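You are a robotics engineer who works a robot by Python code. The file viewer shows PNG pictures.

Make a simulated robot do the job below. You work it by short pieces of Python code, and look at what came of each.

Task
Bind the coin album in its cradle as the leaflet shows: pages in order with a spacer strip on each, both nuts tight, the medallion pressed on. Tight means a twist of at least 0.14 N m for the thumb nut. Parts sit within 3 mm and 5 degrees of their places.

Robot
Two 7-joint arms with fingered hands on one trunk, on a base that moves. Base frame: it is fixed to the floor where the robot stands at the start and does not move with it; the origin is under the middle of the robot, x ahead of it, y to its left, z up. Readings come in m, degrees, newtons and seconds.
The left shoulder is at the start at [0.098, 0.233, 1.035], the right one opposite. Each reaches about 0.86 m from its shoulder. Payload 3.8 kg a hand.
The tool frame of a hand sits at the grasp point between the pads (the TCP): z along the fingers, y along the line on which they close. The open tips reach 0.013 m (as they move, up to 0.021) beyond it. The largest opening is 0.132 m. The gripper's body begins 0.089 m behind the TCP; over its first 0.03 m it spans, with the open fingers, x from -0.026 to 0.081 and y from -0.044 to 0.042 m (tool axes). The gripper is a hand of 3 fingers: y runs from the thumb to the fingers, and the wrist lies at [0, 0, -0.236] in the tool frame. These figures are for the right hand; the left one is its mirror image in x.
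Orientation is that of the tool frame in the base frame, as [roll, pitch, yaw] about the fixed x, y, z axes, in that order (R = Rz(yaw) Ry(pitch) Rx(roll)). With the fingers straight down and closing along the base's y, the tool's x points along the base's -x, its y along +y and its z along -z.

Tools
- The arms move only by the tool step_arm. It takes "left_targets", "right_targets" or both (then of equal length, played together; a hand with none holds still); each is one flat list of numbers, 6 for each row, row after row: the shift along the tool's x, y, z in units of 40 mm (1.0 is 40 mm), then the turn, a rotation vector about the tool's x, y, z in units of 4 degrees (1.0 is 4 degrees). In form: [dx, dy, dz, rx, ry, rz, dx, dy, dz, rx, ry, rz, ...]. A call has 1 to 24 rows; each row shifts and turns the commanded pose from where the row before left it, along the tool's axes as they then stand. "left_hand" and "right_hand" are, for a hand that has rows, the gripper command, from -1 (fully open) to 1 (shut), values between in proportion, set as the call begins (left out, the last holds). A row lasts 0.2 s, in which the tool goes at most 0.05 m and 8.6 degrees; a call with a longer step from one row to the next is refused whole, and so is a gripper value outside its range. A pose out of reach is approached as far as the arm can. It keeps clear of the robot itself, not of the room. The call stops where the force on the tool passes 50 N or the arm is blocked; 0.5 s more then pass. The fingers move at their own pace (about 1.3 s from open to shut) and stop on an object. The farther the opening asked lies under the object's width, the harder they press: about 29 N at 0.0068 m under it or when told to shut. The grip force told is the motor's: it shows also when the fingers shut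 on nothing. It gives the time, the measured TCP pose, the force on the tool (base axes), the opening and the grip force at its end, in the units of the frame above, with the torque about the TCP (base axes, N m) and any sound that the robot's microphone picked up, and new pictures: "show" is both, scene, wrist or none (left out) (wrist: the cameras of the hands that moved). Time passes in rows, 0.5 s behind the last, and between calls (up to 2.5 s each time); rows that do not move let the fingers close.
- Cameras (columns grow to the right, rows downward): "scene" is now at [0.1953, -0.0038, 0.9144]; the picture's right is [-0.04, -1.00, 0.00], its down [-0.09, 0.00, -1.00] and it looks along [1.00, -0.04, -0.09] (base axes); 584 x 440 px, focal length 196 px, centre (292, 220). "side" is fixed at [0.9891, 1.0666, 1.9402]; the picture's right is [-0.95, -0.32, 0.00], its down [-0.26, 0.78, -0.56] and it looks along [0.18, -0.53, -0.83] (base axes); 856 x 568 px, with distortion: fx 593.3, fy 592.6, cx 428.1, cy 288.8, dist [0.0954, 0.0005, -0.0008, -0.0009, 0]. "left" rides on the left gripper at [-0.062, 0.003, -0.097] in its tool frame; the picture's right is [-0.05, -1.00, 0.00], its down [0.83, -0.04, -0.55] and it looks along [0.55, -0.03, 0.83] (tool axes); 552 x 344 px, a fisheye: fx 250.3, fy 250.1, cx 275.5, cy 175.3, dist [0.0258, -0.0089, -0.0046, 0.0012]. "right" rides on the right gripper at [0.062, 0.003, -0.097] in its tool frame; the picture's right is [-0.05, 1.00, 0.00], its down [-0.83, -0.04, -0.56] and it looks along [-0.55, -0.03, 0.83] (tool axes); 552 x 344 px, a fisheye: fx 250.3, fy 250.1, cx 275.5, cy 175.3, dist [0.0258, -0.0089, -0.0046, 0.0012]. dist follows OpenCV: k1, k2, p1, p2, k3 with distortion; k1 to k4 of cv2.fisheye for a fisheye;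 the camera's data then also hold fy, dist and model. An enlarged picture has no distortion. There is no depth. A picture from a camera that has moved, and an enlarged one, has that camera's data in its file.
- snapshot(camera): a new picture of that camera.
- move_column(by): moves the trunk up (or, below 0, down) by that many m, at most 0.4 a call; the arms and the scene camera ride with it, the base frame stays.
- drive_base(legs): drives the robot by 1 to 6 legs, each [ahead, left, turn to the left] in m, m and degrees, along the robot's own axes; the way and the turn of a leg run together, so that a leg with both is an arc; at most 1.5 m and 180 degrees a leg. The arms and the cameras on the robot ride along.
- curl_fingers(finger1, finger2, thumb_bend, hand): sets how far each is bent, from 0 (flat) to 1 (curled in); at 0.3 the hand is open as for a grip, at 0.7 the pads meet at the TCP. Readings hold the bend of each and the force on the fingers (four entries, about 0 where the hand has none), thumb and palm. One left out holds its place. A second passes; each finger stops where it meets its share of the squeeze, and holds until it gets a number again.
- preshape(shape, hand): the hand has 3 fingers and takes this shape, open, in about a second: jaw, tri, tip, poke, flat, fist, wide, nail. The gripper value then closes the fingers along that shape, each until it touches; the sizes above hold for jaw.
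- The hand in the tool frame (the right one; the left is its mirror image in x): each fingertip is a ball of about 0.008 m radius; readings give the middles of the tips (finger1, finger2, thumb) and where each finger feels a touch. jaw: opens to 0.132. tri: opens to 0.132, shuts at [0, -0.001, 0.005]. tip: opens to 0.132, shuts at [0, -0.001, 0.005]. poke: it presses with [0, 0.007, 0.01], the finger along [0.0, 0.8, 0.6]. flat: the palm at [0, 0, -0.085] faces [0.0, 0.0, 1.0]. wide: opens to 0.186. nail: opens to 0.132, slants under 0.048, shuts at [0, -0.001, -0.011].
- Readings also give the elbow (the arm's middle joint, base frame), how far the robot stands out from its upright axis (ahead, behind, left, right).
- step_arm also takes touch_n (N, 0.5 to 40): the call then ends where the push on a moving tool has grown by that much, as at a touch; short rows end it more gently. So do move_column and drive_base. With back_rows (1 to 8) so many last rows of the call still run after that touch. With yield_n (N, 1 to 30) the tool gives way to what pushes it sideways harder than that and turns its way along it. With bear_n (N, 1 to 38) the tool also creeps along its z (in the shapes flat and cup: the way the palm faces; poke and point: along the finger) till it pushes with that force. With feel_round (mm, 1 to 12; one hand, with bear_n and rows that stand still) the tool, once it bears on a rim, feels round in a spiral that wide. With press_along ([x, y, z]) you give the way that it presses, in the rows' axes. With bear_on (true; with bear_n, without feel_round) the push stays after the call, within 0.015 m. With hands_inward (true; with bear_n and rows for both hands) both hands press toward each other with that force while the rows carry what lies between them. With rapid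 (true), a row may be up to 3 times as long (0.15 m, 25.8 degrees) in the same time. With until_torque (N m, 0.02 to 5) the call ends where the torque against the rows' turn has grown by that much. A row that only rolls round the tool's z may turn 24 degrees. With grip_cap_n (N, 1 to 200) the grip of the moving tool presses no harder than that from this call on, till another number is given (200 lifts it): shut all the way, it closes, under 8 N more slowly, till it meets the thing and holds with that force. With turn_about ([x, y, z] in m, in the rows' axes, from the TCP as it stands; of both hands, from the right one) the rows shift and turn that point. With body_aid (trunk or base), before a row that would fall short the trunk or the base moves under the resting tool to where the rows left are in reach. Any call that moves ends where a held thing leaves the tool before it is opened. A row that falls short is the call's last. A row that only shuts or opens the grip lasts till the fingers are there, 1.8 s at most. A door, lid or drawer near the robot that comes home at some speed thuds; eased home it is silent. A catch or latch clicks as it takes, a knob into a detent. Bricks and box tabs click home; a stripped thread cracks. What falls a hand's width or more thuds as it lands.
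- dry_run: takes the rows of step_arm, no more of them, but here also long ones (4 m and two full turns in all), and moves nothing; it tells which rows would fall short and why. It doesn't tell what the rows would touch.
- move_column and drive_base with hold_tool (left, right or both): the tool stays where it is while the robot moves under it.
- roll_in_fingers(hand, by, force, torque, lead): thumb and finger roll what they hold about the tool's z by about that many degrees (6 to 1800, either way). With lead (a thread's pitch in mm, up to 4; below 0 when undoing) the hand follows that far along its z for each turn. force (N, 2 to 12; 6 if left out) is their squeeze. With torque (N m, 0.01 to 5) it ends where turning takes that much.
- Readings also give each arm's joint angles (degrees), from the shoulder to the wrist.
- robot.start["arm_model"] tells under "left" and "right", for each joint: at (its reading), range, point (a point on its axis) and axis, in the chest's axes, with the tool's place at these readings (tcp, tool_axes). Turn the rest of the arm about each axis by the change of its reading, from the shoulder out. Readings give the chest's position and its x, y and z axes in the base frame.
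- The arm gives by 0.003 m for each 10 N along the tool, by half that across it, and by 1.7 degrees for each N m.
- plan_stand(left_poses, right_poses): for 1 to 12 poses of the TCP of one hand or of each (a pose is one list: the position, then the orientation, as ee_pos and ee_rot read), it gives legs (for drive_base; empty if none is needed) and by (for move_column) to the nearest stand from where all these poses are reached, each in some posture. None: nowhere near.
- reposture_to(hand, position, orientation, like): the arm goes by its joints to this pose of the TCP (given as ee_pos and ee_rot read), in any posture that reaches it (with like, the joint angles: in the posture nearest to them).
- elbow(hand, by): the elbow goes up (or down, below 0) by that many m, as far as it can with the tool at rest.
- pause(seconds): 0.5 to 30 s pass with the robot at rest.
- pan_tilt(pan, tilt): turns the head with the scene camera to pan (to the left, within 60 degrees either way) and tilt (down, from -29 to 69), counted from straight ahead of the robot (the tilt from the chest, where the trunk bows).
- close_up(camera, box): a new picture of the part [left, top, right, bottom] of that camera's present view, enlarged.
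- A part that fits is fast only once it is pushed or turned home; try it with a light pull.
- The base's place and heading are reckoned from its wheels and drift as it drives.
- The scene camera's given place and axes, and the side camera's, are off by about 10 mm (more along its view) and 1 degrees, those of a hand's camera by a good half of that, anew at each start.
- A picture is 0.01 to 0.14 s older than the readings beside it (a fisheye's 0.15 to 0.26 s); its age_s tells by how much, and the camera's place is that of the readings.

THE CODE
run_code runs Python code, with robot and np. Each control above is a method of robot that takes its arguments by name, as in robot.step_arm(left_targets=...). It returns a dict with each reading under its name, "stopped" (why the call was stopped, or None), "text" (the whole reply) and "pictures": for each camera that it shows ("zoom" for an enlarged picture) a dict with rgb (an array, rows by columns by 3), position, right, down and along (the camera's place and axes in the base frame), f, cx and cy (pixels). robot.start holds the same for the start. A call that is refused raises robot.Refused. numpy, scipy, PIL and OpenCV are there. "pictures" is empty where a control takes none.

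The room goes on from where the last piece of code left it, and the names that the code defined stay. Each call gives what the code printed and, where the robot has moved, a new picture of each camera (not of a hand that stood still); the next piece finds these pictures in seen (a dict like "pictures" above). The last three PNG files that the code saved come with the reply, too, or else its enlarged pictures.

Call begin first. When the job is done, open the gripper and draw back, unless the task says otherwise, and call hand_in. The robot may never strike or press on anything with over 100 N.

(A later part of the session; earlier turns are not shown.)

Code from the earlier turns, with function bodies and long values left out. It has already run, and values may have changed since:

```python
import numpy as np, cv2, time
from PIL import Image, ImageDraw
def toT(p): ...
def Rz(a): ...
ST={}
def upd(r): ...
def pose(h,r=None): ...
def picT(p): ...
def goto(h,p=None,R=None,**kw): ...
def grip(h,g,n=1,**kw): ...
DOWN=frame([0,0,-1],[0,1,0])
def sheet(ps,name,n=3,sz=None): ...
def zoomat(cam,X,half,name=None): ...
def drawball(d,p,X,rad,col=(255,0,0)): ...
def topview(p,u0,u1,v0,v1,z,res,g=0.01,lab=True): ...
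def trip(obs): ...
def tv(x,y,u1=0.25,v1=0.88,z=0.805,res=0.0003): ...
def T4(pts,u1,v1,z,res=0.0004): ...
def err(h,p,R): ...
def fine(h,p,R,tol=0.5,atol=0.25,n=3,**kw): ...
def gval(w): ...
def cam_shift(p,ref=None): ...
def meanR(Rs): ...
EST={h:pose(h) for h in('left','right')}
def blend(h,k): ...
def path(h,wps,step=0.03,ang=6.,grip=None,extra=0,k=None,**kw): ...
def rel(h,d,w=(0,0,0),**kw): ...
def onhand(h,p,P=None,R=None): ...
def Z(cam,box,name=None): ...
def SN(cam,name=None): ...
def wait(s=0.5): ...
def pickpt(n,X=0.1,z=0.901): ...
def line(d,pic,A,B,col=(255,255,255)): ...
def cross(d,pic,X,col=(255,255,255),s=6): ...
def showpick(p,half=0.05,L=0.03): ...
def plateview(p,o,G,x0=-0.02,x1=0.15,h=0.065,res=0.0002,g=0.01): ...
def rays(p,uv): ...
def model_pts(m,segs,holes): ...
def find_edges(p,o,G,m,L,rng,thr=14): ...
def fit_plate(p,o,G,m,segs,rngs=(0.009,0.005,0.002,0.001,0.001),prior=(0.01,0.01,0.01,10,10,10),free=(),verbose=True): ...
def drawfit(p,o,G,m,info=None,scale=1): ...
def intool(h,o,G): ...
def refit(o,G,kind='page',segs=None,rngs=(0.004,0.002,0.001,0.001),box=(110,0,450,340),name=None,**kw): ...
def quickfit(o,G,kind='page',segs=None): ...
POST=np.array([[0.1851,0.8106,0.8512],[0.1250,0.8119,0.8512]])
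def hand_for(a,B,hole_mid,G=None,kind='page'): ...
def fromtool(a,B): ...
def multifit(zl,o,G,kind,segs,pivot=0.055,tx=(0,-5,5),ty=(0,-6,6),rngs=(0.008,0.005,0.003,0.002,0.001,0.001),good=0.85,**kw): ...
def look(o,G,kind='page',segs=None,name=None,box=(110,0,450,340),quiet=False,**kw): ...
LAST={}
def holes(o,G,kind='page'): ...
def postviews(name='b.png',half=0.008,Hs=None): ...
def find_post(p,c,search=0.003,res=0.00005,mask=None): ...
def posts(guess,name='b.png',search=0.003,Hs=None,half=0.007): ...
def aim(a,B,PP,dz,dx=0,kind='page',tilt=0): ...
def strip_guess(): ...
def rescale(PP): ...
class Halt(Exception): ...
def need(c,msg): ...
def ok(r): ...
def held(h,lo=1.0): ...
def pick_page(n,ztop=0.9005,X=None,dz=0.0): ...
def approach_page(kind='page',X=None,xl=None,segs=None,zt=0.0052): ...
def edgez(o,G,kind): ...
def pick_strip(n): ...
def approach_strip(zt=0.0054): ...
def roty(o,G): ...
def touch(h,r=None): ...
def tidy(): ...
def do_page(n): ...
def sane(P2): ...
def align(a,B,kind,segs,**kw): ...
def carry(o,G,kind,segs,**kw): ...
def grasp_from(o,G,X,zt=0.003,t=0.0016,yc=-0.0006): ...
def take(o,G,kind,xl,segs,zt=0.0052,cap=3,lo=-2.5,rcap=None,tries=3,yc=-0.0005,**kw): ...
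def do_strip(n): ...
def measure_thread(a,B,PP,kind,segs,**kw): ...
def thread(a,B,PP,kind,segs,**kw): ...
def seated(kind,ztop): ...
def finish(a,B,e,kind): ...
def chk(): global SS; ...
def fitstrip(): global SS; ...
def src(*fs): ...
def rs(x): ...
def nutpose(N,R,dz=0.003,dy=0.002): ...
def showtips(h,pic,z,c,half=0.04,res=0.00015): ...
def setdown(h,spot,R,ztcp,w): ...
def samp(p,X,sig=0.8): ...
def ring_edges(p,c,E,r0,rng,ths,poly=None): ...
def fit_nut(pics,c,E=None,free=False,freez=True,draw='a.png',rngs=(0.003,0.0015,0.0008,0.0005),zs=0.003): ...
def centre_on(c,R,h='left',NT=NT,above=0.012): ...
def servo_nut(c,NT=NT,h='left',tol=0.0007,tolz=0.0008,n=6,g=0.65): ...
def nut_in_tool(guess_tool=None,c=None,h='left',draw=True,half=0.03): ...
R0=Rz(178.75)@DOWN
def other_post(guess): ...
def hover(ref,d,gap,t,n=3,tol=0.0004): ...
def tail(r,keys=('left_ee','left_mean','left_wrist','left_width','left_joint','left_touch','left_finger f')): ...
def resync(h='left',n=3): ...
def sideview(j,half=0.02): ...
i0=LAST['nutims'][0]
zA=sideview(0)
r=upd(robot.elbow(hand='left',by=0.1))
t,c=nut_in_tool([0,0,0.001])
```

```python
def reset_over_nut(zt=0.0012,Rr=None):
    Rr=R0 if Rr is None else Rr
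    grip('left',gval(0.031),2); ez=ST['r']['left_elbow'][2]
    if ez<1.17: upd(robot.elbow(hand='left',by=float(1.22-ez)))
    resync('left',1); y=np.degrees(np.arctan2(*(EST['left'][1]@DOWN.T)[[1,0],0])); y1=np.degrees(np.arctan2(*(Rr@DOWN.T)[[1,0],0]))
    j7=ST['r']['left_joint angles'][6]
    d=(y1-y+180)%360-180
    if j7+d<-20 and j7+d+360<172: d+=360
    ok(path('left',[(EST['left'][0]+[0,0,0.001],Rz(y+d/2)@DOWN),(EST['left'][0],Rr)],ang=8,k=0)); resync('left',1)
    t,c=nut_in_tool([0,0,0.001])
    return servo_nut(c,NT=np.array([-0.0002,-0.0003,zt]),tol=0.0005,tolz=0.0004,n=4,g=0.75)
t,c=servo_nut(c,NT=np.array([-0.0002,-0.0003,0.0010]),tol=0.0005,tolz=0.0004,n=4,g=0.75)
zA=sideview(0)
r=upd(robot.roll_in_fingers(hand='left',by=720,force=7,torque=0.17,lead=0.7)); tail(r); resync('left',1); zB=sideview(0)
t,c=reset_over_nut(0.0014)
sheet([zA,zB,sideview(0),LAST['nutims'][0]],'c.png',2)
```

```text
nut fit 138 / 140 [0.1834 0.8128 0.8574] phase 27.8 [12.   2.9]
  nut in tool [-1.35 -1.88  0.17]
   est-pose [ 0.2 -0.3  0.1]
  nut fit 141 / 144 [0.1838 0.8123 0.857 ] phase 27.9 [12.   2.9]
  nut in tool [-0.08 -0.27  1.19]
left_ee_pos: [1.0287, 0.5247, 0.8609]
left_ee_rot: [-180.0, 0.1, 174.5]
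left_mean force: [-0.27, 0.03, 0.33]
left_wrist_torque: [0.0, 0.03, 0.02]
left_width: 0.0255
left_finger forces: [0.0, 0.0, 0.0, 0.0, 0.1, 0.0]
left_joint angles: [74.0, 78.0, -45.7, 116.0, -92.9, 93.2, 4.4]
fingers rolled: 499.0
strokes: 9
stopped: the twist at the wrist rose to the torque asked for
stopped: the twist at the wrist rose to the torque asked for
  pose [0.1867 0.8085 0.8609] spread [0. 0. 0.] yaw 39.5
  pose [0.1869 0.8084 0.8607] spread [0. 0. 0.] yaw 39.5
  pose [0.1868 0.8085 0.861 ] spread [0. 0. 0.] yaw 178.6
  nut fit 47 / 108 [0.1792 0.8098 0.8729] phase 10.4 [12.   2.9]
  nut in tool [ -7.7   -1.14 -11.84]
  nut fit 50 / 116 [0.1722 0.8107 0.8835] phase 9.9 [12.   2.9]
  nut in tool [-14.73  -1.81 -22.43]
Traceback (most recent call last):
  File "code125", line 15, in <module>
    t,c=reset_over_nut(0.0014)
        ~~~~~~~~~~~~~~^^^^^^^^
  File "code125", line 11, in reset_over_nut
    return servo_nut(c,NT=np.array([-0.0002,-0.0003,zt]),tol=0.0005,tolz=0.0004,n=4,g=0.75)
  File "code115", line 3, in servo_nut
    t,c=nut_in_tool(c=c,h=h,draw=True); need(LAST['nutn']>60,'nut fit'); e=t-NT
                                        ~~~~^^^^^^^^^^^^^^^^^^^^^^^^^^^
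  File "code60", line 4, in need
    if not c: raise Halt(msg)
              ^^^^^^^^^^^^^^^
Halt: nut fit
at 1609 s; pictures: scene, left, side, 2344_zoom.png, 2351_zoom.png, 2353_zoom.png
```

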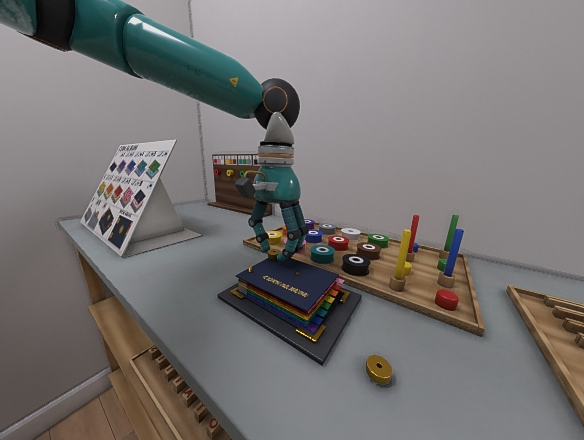

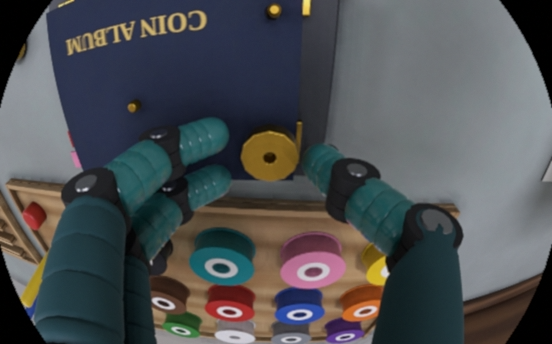

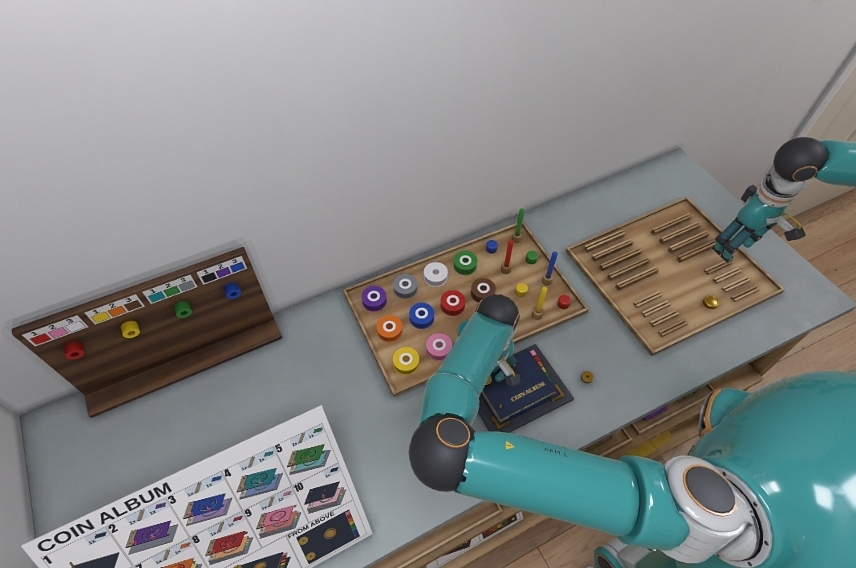

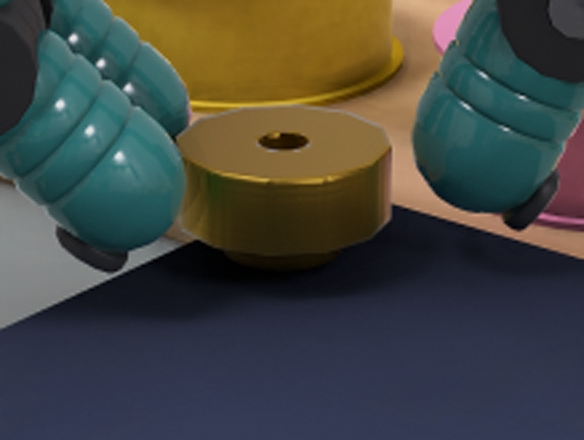

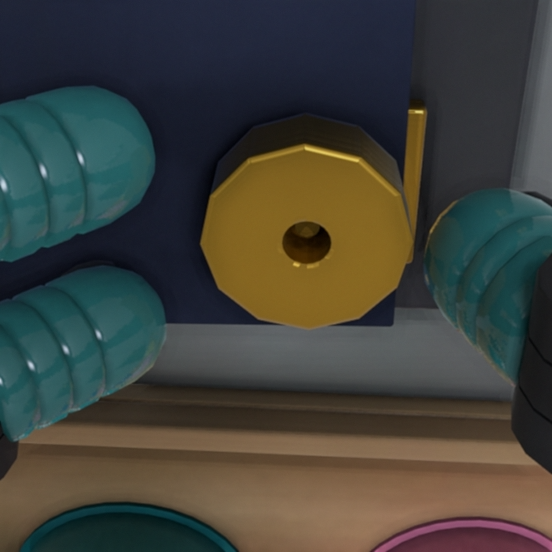

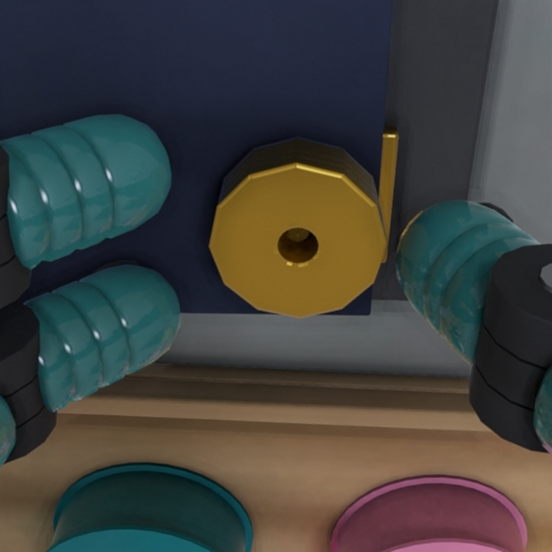

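```python
t,c=nut_in_tool(c=np.array([0.1836,0.8124,0.856]))
need(LAST['nutn']>100,'fit')
t,c=servo_nut(c,NT=np.array([-0.0002,-0.0003,0.0016]),tol=0.0005,tolz=0.0004,n=5,g=0.8)
def tz(n=4,h='left'):
    T=[];F=[]
    for i in range(n):
        r=wait(0.5); T.append(r[h+'_wrist_torque']); F.append(r[h+'_mean force'])
    T=np.array(T); print('  torque z',np.round(T[:,2],2),'mean',np.round(T.mean(0),3),'F',np.round(np.mean(F,0),1)); return T[:,2].mean()
T0=tz(5); touch('left'); zA=sideview(0)
grip('left',1,2,grip_cap_n=12); touch('left'); T1=tz(4); touch('left')
sheet([zA,sideview(0),LAST['nutims'][0]],'c.png',2)
```

```text
nut fit 138 / 142 [0.184  0.8113 0.8567] phase 17.2 [12.   2.9]
  nut in tool [-2.93 -2.73  4.27]
  nut fit 138 / 142 [0.184  0.8113 0.8566] phase 17.3 [12.   2.9]
  nut in tool [-2.91 -2.69  4.36]
   est-pose [ 1.6 -0.4  0.6]
  nut fit 138 / 144 [0.1836 0.8107 0.8571] phase 17.2 [12.   2.9]
  nut in tool [-1.05 -0.24  1.68]
   est-pose [1.6 0.  1.4]
  nut fit 135 / 142 [0.1839 0.8113 0.8571] phase 17.3 [12.   2.9]
  nut in tool [-0.14 -0.87  1.61]
   est-pose [ 0.7 -0.9 -0.1]
  nut fit 139 / 144 [0.1836 0.8103 0.8571] phase 17.3 [12.   2.9]
  nut in tool [-0.43  0.64  1.63]
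   est-pose [ 1.7 -0.6  1. ]
  nut fit 140 / 144 [0.1834 0.8096 0.8572] phase 17.3 [12.   2.9]
  nut in tool [-0.43  0.58  1.52]
   est-pose [ 0.8 -1.   0.7]
  nut fit 136 / 142 [0.1835 0.8104 0.8572] phase 17.3 [12.   2.9]
  nut in tool [-0.18 -0.94  1.58]
  torque z [-0.01 -0.02  0.03 -0.02 -0.03] mean [ 0.006  0.002 -0.01 ] F [ 0.  -0.1  0.1]
  left w 0.0312 ff 0.0 0.1 0.1 touch None F [0.9 0.1 1.1] 
  left w 0.0166 ff 3.2 3.0 6.6 touch [[-6.6, 9.4, 4.7], [7.9, 9.5, 5.7], [-0.6, -11.4, 3.7]] F [-0.4  0.4  0. ] 
  torque z [-0.02 -0.03 -0.02  0.03] mean [-0.003  0.023 -0.01 ] F [-0.   0.3  0.1]
  left w 0.0159 ff 3.7 3.0 6.9 touch [[-6.9, 8.7, 5.3], [7.6, 9.7, 5.6], [-0.9, -11.0, 3.7]] F [0.4 0.4 0.1]
at 1620 s; pictures: scene, left, side, c.png
```

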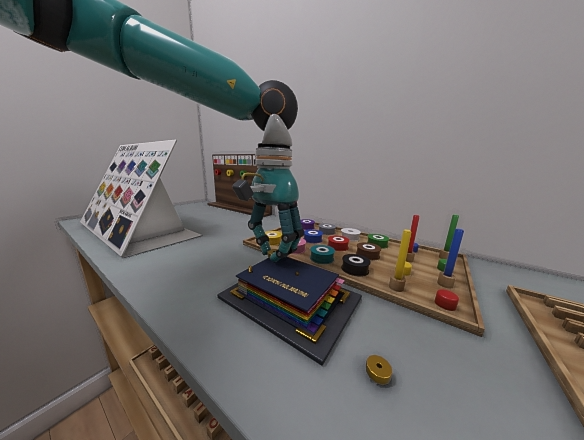

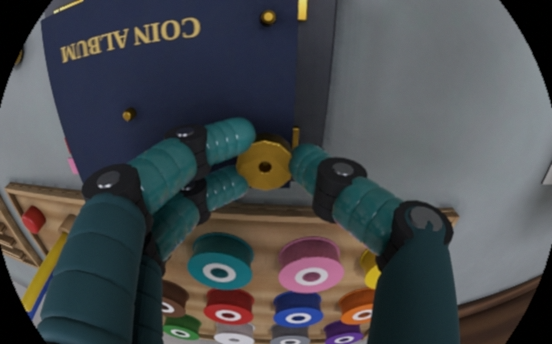

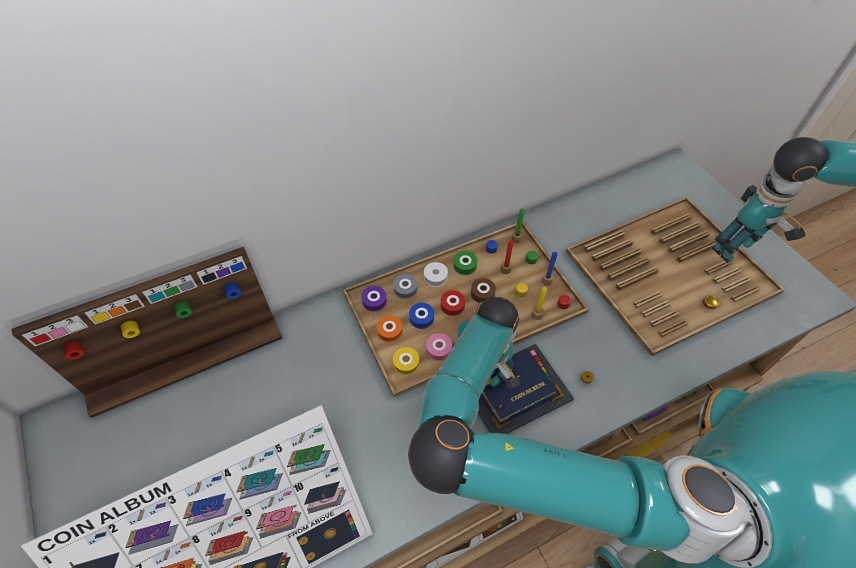

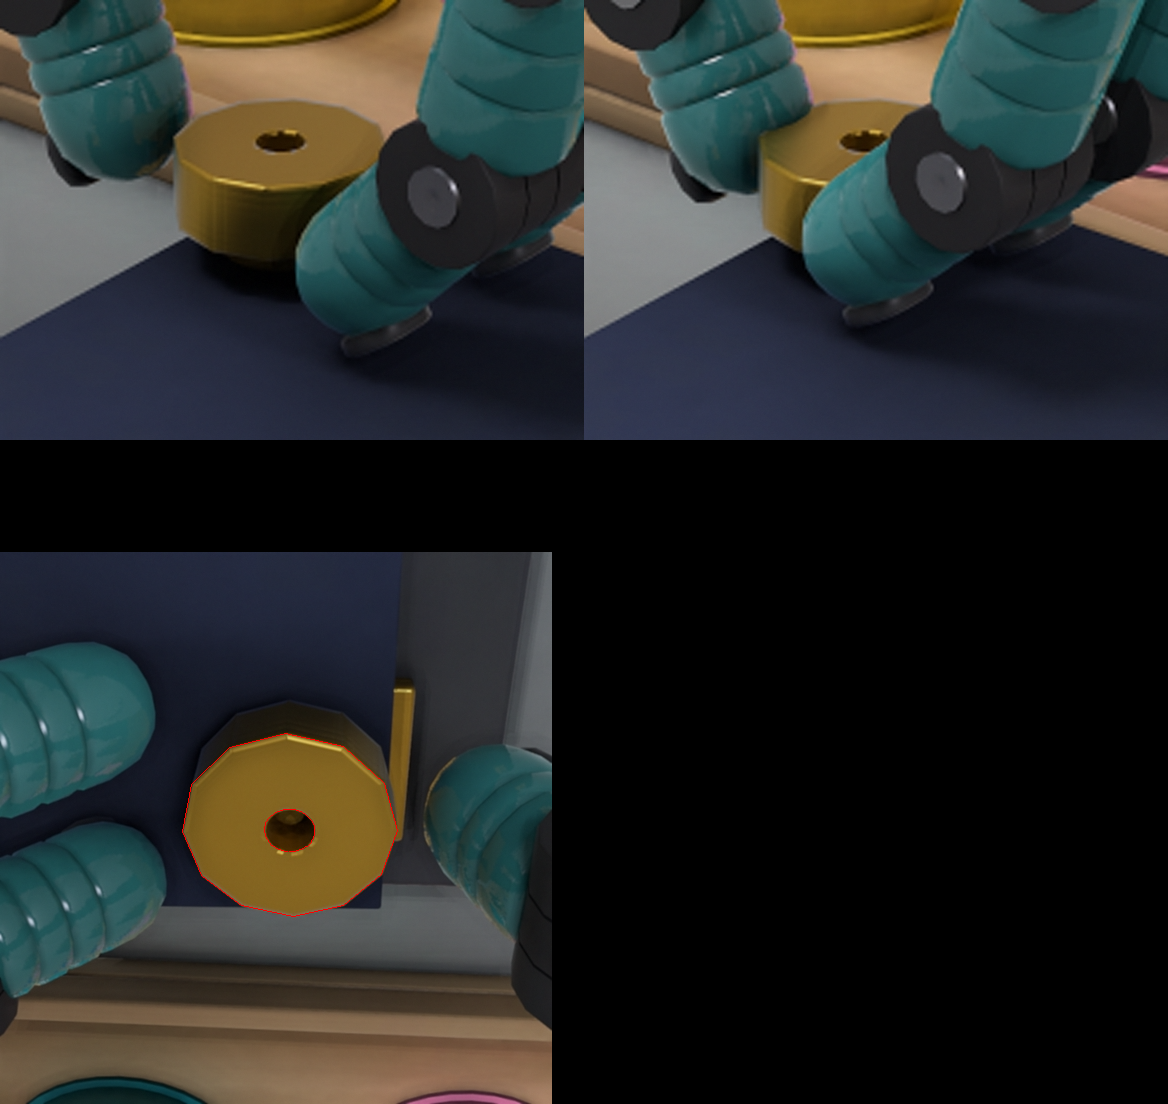

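```python
def twist(deg,h='left',**kw):
    P,R=EST[h]; return goto(h,P,Rz(-deg)@R,ang=2,k=0,**kw)
def nutphase(c):
    P,R=EST['left']; pic=zoomat('left',c,0.03); import io,contextlib
    with contextlib.redirect_stdout(io.StringIO()): fit_nut([pic],c,E=np.eye(3),draw=True,zs=0.001,rngs=(0.0015,0.001,0.0008,0.0005))
    return LAST['phase']
print('phase',nutphase(c))
tot=0
for i in range(6):
    r=twist(2); tot+=2; T=tz(3); print(tot,'T %.3f'%T,'phase %.1f'%nutphase(c),LAST['nutn']); touch('left')
    if abs(T)>0.19 or not held('left',2): break
sheet([sideview(0),LAST['nutims'][0]],'c.png',2)
```

```text
phase 16.368205344951992
  torque z [0.02 0.02 0.  ] mean [-0.003  0.01   0.013] F [-0.1 -0.  -0.1]
2 T 0.013 phase 15.8 116.0
  left w 0.0158 ff 3.4 3.6 6.4 touch [[-6.8, 9.1, 5.3], [6.6, 10.2, 5.5], [0.6, -10.7, 3.5]] F [0.2 0.2 0.3] 
  torque z [0.03 0.05 0.03] mean [-0.023  0.01   0.037] F [0.  0.  0.1]
4 T 0.037 phase 15.3 107.0
  left w 0.0155 ff 5.2 6.0 10.5 touch [[-6.8, 7.8, 4.6], [7.7, 10.6, 5.6], [-0.3, -11.7, 4.0]] F [ 0.5  0.9 -0.4] 
  torque z [0.09 0.11 0.11] mean [-0.027  0.003  0.103] F [ 0.2 -0.2  0. ]
6 T 0.103 phase 15.3 112.0
  left w 0.0155 ff 5.3 7.0 10.4 touch [[-6.8, 8.3, 5.6], [7.7, 11.4, 4.5], [-0.4, -11.5, 3.5]] F [ 0.6 -0.3  0.1] 
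  torque z [0.11 0.15 0.1 ] mean [-0.013  0.007  0.12 ] F [ 1.8 -0.6 -0. ]
8 T 0.120 phase 15.3 115.0
  left w 0.0155 ff 4.5 8.3 11.1 touch [[-7.9, 7.8, 5.1], [8.2, 11.3, 5.7], [0.3, -11.0, 3.7]] F [2.  1.3 0.6] 
  torque z [0.16 0.17 0.18] mean [0.01  0.007 0.17 ] F [ 1.1 -1.   0.1]
10 T 0.170 phase 14.9 114.0
  left w 0.0155 ff 5.2 9.5 10.9 touch [[-7.7, 8.0, 5.1], [7.4, 11.2, 4.6], [-0.4, -11.3, 4.0]] F [0.4 1.  0.4] 
  torque z [0.18 0.18 0.14] mean [-0.03  -0.017  0.167] F [ 1.  -1.  -0.1]
12 T 0.167 phase 14.5 114.0
  left w 0.0155 ff 5.7 9.7 11.3 touch [[-7.4, 7.6, 5.4], [6.7, 11.2, 5.8], [0.8, -10.4, 3.6]] F [1.6 0.5 0.6]
at 1632 s; pictures: scene, left, side, c.png
```

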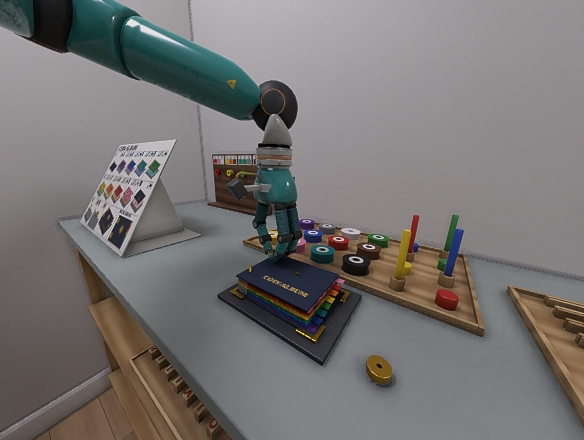

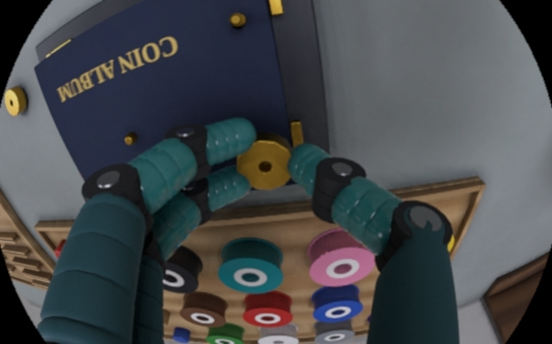

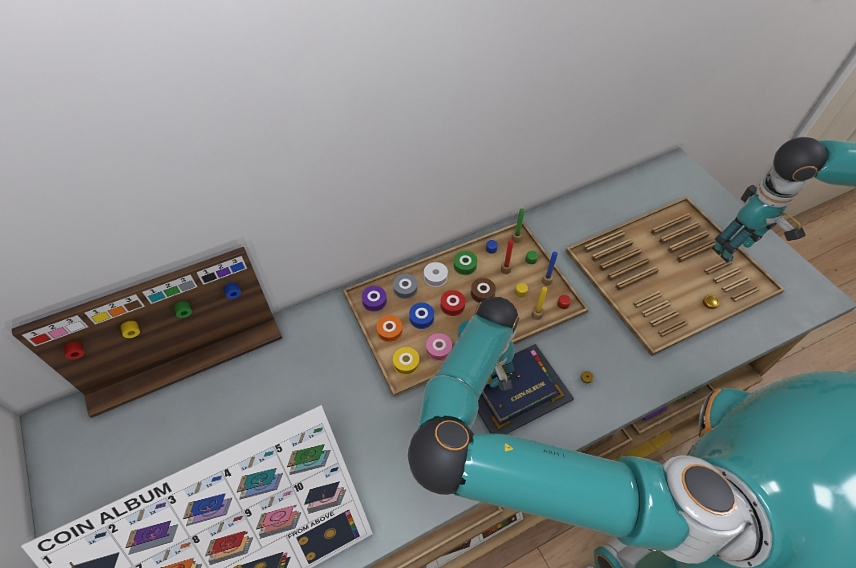

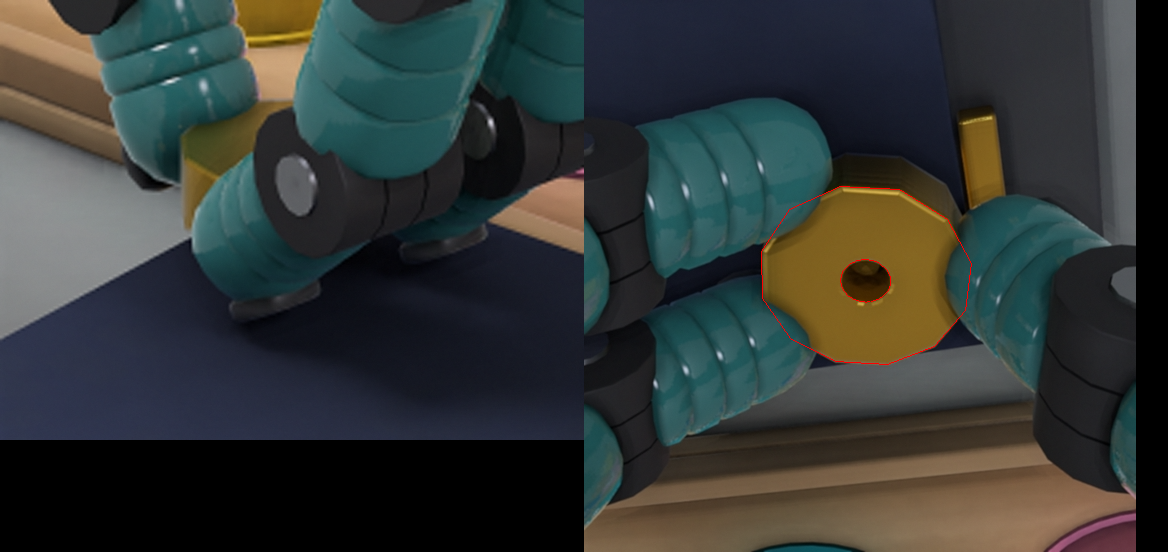

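```python
for i in range(4):
    r=twist(2); tot+=2; T=tz(4); print(tot,'T %.3f'%T,'phase %.1f'%nutphase(c),LAST['nutn'],[l for l in r['text'].split('\n') if 'sound' in l]); touch('left')
    if abs(T)>0.2 or not held('left',2): break
grip('left',gval(0.031),2); wait(0.5); print('phase',nutphase(c)); tz(3)
ok(rel('left',[0,0,0.04],step=0.01)); wait(0.5)
zs=zoomat('scene',POST[0]+[-0.02,0,-0.008],0.045); zl=zoomat('left',POST.mean(0)+[0,-0.03,-0.01],0.075)
sheet([zs,zl],'c.png',2)
```

```text
torque z [0.18 0.17 0.18 0.22] mean [-0.002 -0.008  0.188] F [ 1.4 -0.8  0.2]
14 T 0.188 phase 13.0 116.0 []
  left w 0.0155 ff 5.7 9.9 11.5 touch [[-8.1, 7.6, 4.4], [6.8, 11.5, 4.7], [0.9, -11.3, 3.5]] F [ 1.  -0.8  0.6] 
  torque z [0.19 0.19 0.16 0.18] mean [-0.015  0.005  0.18 ] F [ 1.9 -1.6  0.2]
16 T 0.180 phase 12.1 118.0 []
  left w 0.0156 ff 4.9 11.0 12.1 touch [[-7.7, 8.3, 5.1], [7.5, 10.5, 3.9], [1.2, -11.9, 4.6]] F [ 3.1  0.7 -0.3] 
  torque z [0.2  0.2  0.22 0.24] mean [-0.008 -0.008  0.215] F [ 2.8 -1.2  0.2]
18 T 0.215 phase 11.8 123.0 []
  left w 0.0157 ff 5.2 11.1 12.6 touch [[-7.9, 8.2, 4.6], [6.8, 11.3, 4.3], [1.6, -11.4, 4.9]] F [3.2 1.8 0.6] 
phase 11.90621336186574
  torque z [ 0.02  0.05 -0.03] mean [-0.003  0.01   0.013] F [0.1 0.1 0.1]
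at 1644 s; pictures: scene, left, side, c.png
```

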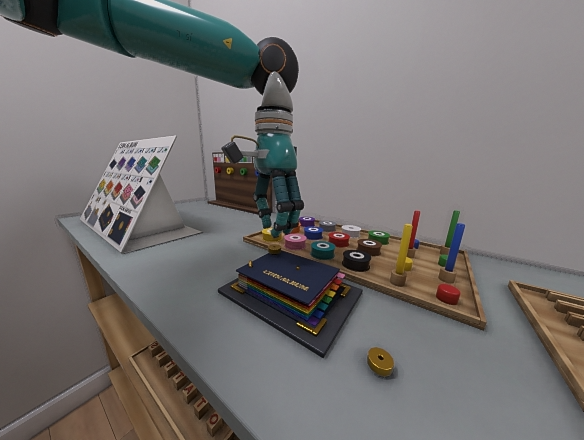

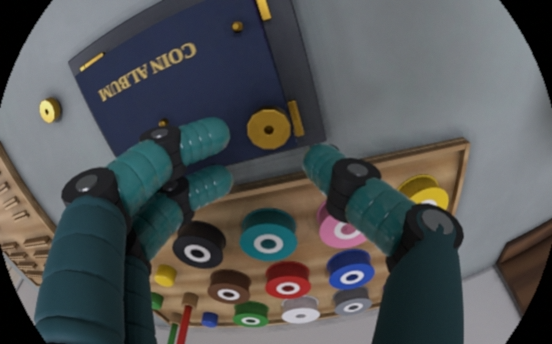

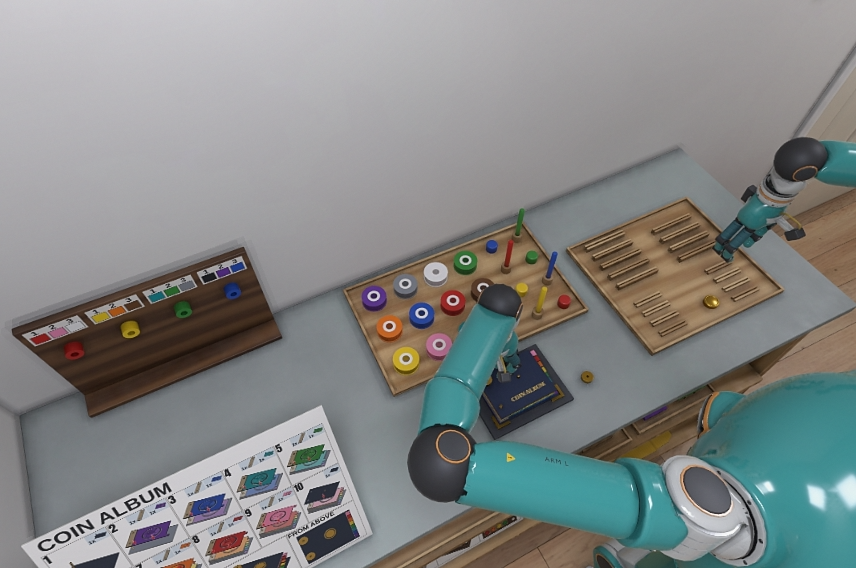

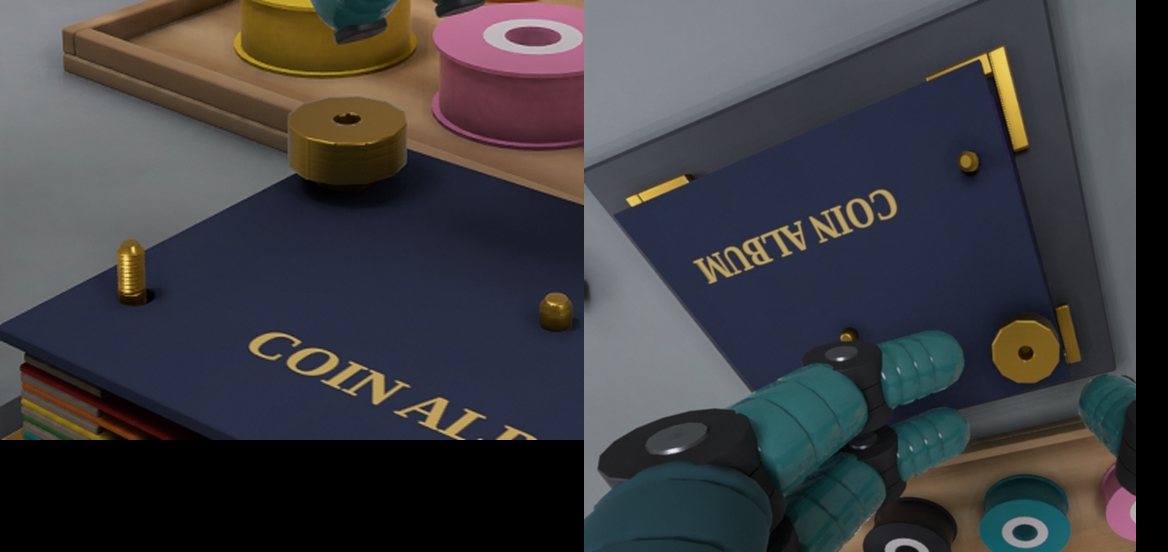

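```python
Rl=Rz(60)@DOWN; NB=np.array([0.108,0.606,0.8138])
ok(path('left',[([0.17,0.78,0.92],Rz(120)@DOWN),([0.12,0.64,0.90],Rl),(NB+[0,0,0.03],Rl)],step=0.02,ang=6,grip=gval(0.034))); resync('left',1)
pic=zoomat('left',NB,0.04); topview(pic,NB[0]-0.03,NB[0]+0.03,NB[1]-0.03,NB[1]+0.03,NB[2],0.00015).save('b.png')
t,c=nut_in_tool(c=NB,draw='a.png')
```

```text
pose [0.1061 0.6056 0.8427] spread [0. 0. 0.] yaw 59.8
  nut fit 91 / 133 [0.108  0.6062 0.8141] phase 16.1 [12.   2.9]
  nut in tool [-1.32 -1.13 28.58]
at 1650 s; pictures: scene, left, side, b.png, a.png
```

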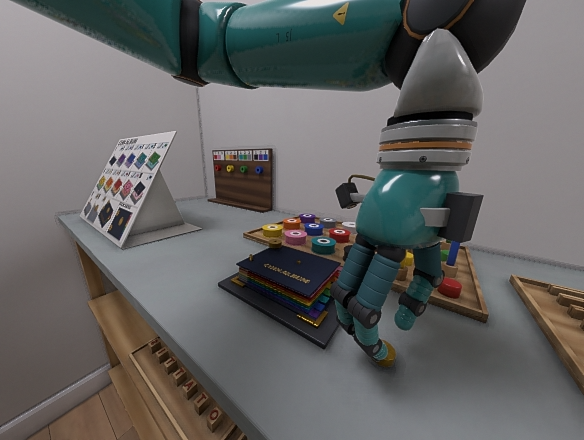

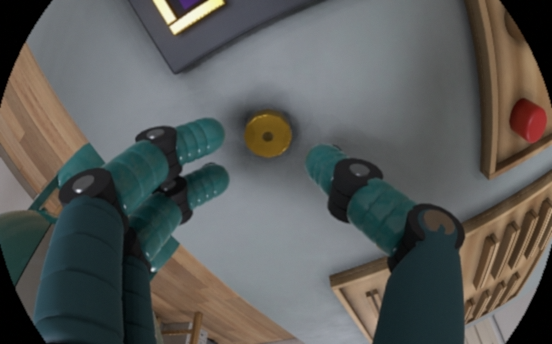

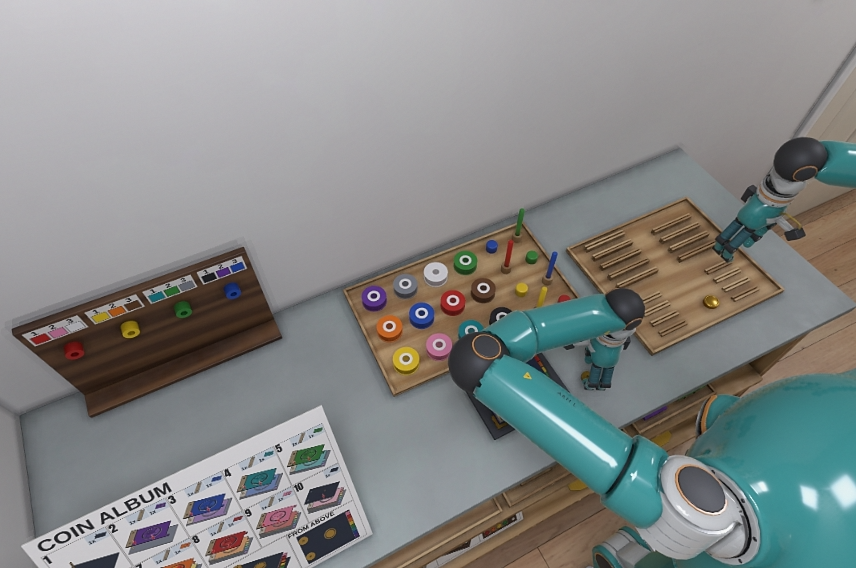

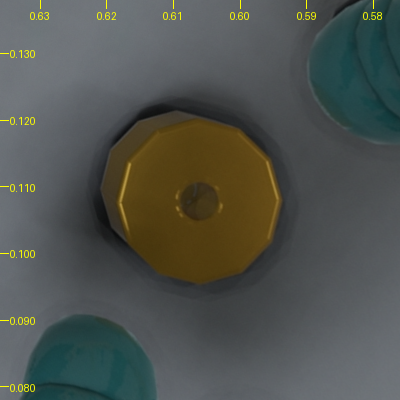

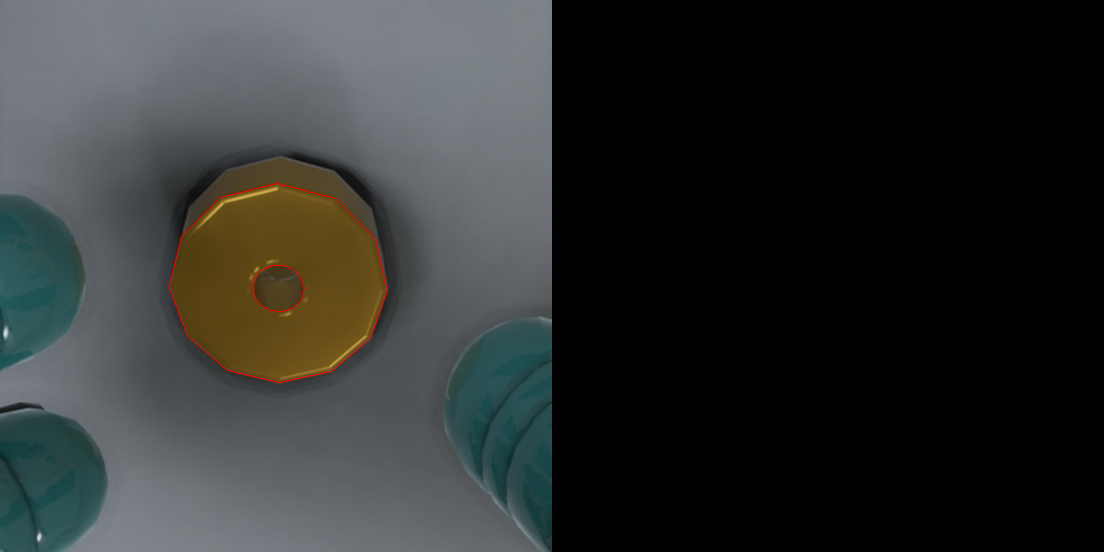

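```python
Rl=Rz(76)@DOWN; NT=np.array([0,0.0002,0.001])
ok(goto('left',c-Rl@NT+[0,0,0.012],Rl,step=0.01,k=0)); wait(0.5); t,c=nut_in_tool(c=c)
ok(goto('left',c-Rl@NT+[0,0,0.0015],Rl,step=0.004,k=0,touch_n=2.5)); wait(0.5)
t,c=servo_nut(c,NT=NT,tol=0.0006,tolz=0.0005,n=4,g=0.7); touch('left')
grip('left',1,2,grip_cap_n=7); touch('left'); need(held('left',3),'no grip')
ok(rel('left',[0,0,0.03],step=0.008)); wait(0.5); t,c=nut_in_tool(t); touch('left')
ok(path('left',[([0.11,0.63,0.91],Rl),([0.12,0.72,0.92],Rz(130)@DOWN),(POST[1]+[-0.002,0,0.052],R0)],step=0.02,ang=6)); resync('left',1); touch('left')
t,c=nut_in_tool(t); i1=LAST['nutims'][0]
pk,s=other_post(np.array([0.1226,0.8126,0.8525])); print(pk,s,ST['r']['left_joint angles'])
pic=zoomat('left',pk,0.012); im=topview(pic,pk[0]-0.007,pk[0]+0.007,pk[1]-0.007,pk[1]+0.007,pk[2],0.00004,g=0); ImageDraw.Draw(im).ellipse([175-37,175-37,175+37,175+37],outline=(255,0,0))
tf,cf=nut_in_tool(c=np.array([0.1836,0.8108,0.8571]),half=0.025)
sheet([i1,im,LAST['nutims'][0]],'c.png',2)
```

```text
nut fit 103 / 120 [0.1058 0.6063 0.813 ] phase 29.2 [12.   2.9]
  nut in tool [ 0.49  2.34 14.16]
  nut fit 96 / 115 [0.1047 0.6041 0.8092] phase 0.4 [12.   2.9]
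  nut in tool [2.39 0.73 6.3 ]
   est-pose [-1.4 -0.9 -1.8]
  nut fit 106 / 124 [0.1043 0.6026 0.806 ] phase 29.6 [12.   2.9]
  nut in tool [2.23 0.38 5.77]
   est-pose [ 0.   0.1 -0.3]
  nut fit 96 / 124 [0.1059 0.604  0.8081] phase 0.1 [12.   2.9]
  nut in tool [1.29 0.55 5.15]
   est-pose [0. 0. 0.]
  nut fit 95 / 124 [0.1065 0.6036 0.8097] phase 0.2 [12.   2.9]
  nut in tool [0.97 0.79 5.09]
   est-pose [-0.4 -0.3 -3. ]
  nut fit 81 / 129 [0.1064 0.6046 0.808 ] phase 29.8 [12.   2.9]
  nut in tool [-0.72  0.7   3.91]
  left w 0.0335 ff 6.7 10.5 10.0 touch [[-10.9, 23.1, 13.5], [12.3, 23.8, 14.4], [0.3, -29.0, 14.4]] F [ 1.3  8.9 28.1] 
  left w 0.0229 ff 3.2 8.6 16.2 touch [[-11.4, 16.2, 13.8], [10.6, 21.7, 13.7], [-1.2, -25.5, 14.1]] F [ 2.1  3.3 28.1] 
  nut fit 81 / 123 [0.1084 0.6059 0.8305] phase 21.1 [12.   2.9]
  nut in tool [-4.11 -1.45  2.87]
  left w 0.0162 ff 3.5 1.7 4.8 touch [[-9.0, 9.9, 5.0], [6.0, 6.3, 5.1], [-2.4, -13.1, 5.1]] F [ 0.1  0.1 -0.4] 
  pose [0.1214 0.8128 0.9007] spread [0. 0. 0.] yaw 178.7
  left w 0.0157 ff 4.5 1.8 5.7 touch [[-8.8, 10.7, 4.9], [5.9, 6.5, 5.0], [-2.2, -13.3, 4.4]] F [ 0.6  0.4 -0.4] 
  nut fit 79 / 115 [0.1172 0.8145 0.898 ] phase 11.6 [12.   2.9]
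  nut in tool [-4.2  -1.54  2.67]
[0.124  0.8129 0.8525] 143.1086243912698 [111.1, 95.5, -84.6, 130.9, -79.9, 79.3, 147.7]
  nut fit 138 / 143 [0.1812 0.8119 0.8562] phase 13.4 [12.   2.9]
  nut in tool [59.84 -0.46 44.5 ]
at 1666 s; pictures: scene, left, side, c.png
```

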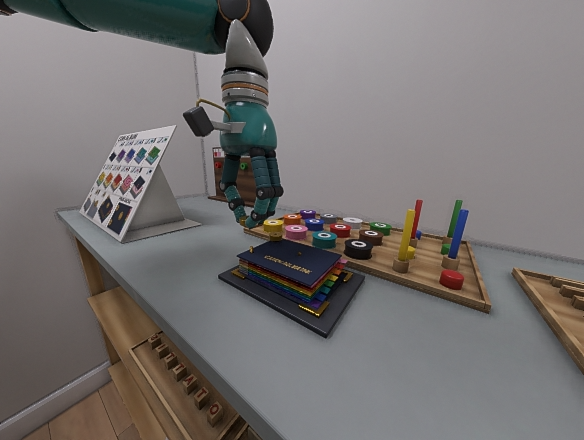

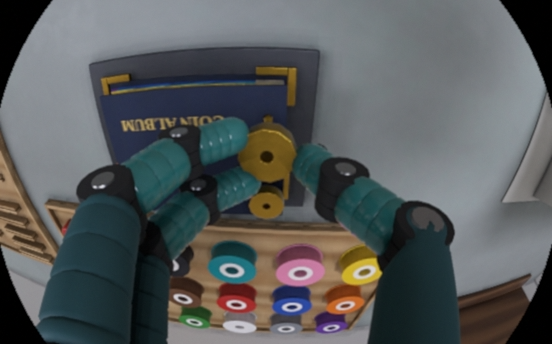

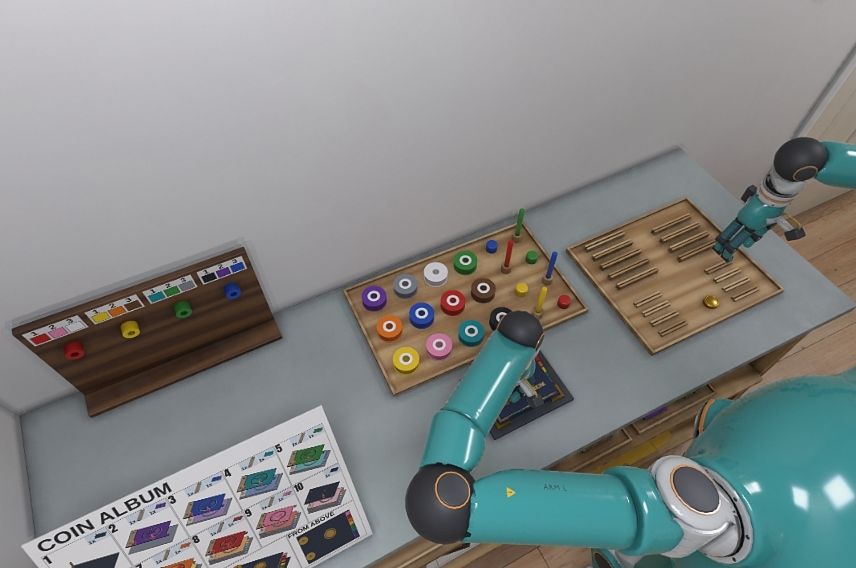

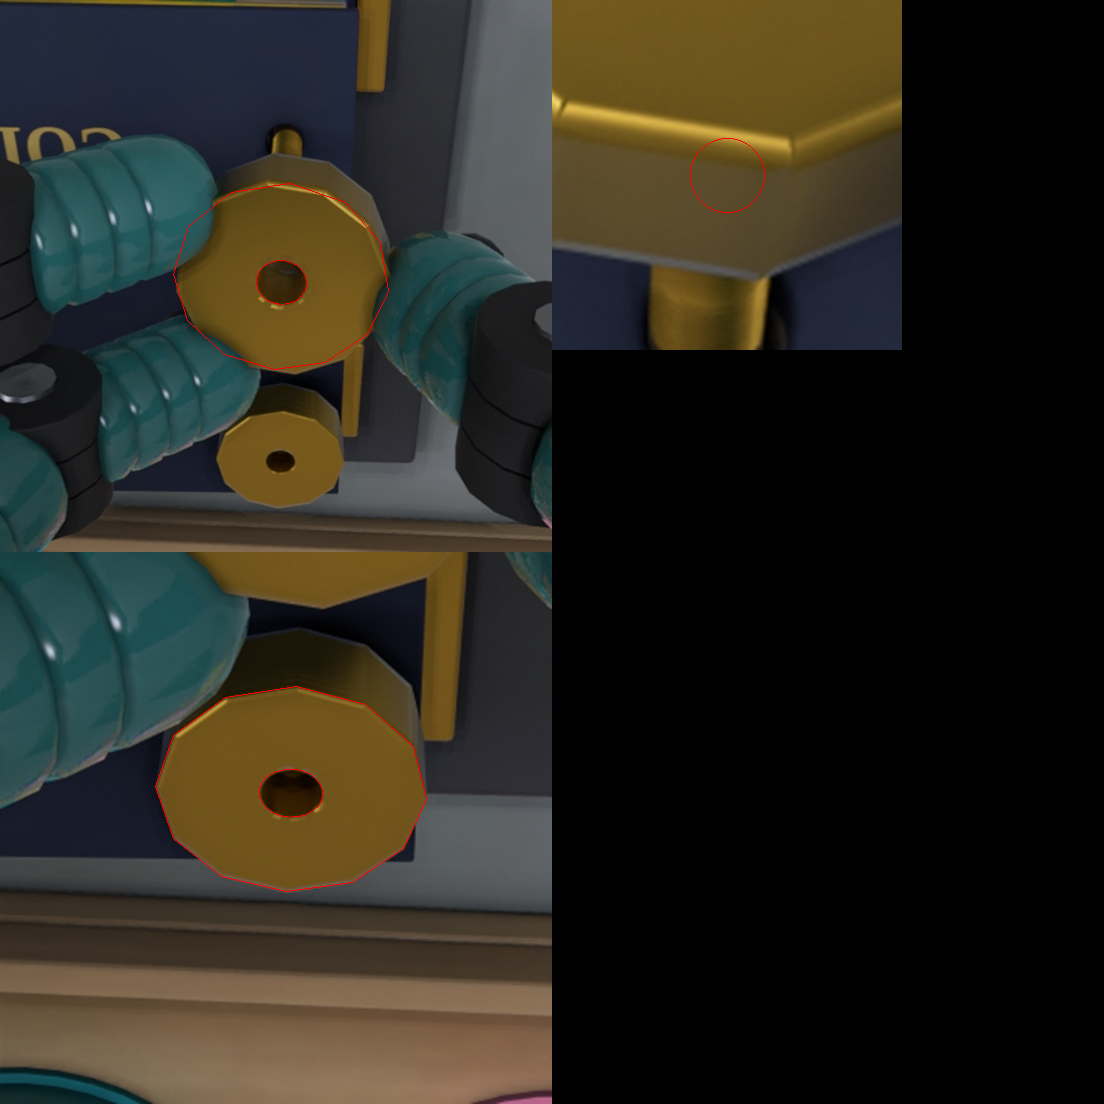

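```python
Rl=Rz(90)@DOWN; S=np.array([0.15,0.60,0.8165])
ok(path('left',[([0.125,0.78,0.92],Rz(150)@DOWN),([0.15,0.64,0.91],Rl),(S+[0,0,0.04],Rl),(S+[0,0,0.008],Rl)],step=0.02,ang=6)); resync('left',1); touch('left'); need(held('left',2),'lost')
zA=zoomat('scene',S,0.03)
r=goto('left',S-[0,0,0.003],Rl,step=0.0015,touch_n=1.5,k=0); touch('left'); print(pose('left')[0])
grip('left',gval(0.036),2); ok(rel('left',[0,0,0.015],step=0.008)); resync('left',1); touch('left')
pic=zoomat('left',S-[0,0,0.003],0.04); im=showtips('left',pic,0.8138,S)
sheet([zA,zoomat('scene',S,0.03),im],'c.png',2)
```

```text
pose [0.1527 0.5998 0.8253] spread [0. 0. 0.] yaw 90.4
  left w 0.0164 ff 4.4 1.2 4.8 touch [[-9.3, 10.2, 3.9], [6.4, 8.2, 5.2], [-1.5, -12.9, 3.9]] F [-0.1  1.2 -0.5] 
  left w 0.0159 ff 4.0 1.4 4.5 touch [[-8.6, 8.8, 3.9], [6.4, 7.1, 4.9], [-1.9, -13.4, 5.1]] F [ 0.2 -0.1  0. ] stopped in row 9 (left hand): the force on the tool changed by as much as was asked; the commanded pose now lies on the row's line, as far along as the tool got
[0.1488 0.6001 0.8152]
  pose [0.1494 0.6007 0.8308] spread [0. 0. 0.] yaw 90.0
  left w 0.0357 ff 0.0 0.0 0.0 touch None F [-0.5  0.2 -0.8]
at 1676 s; pictures: scene, left, side, c.png
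```

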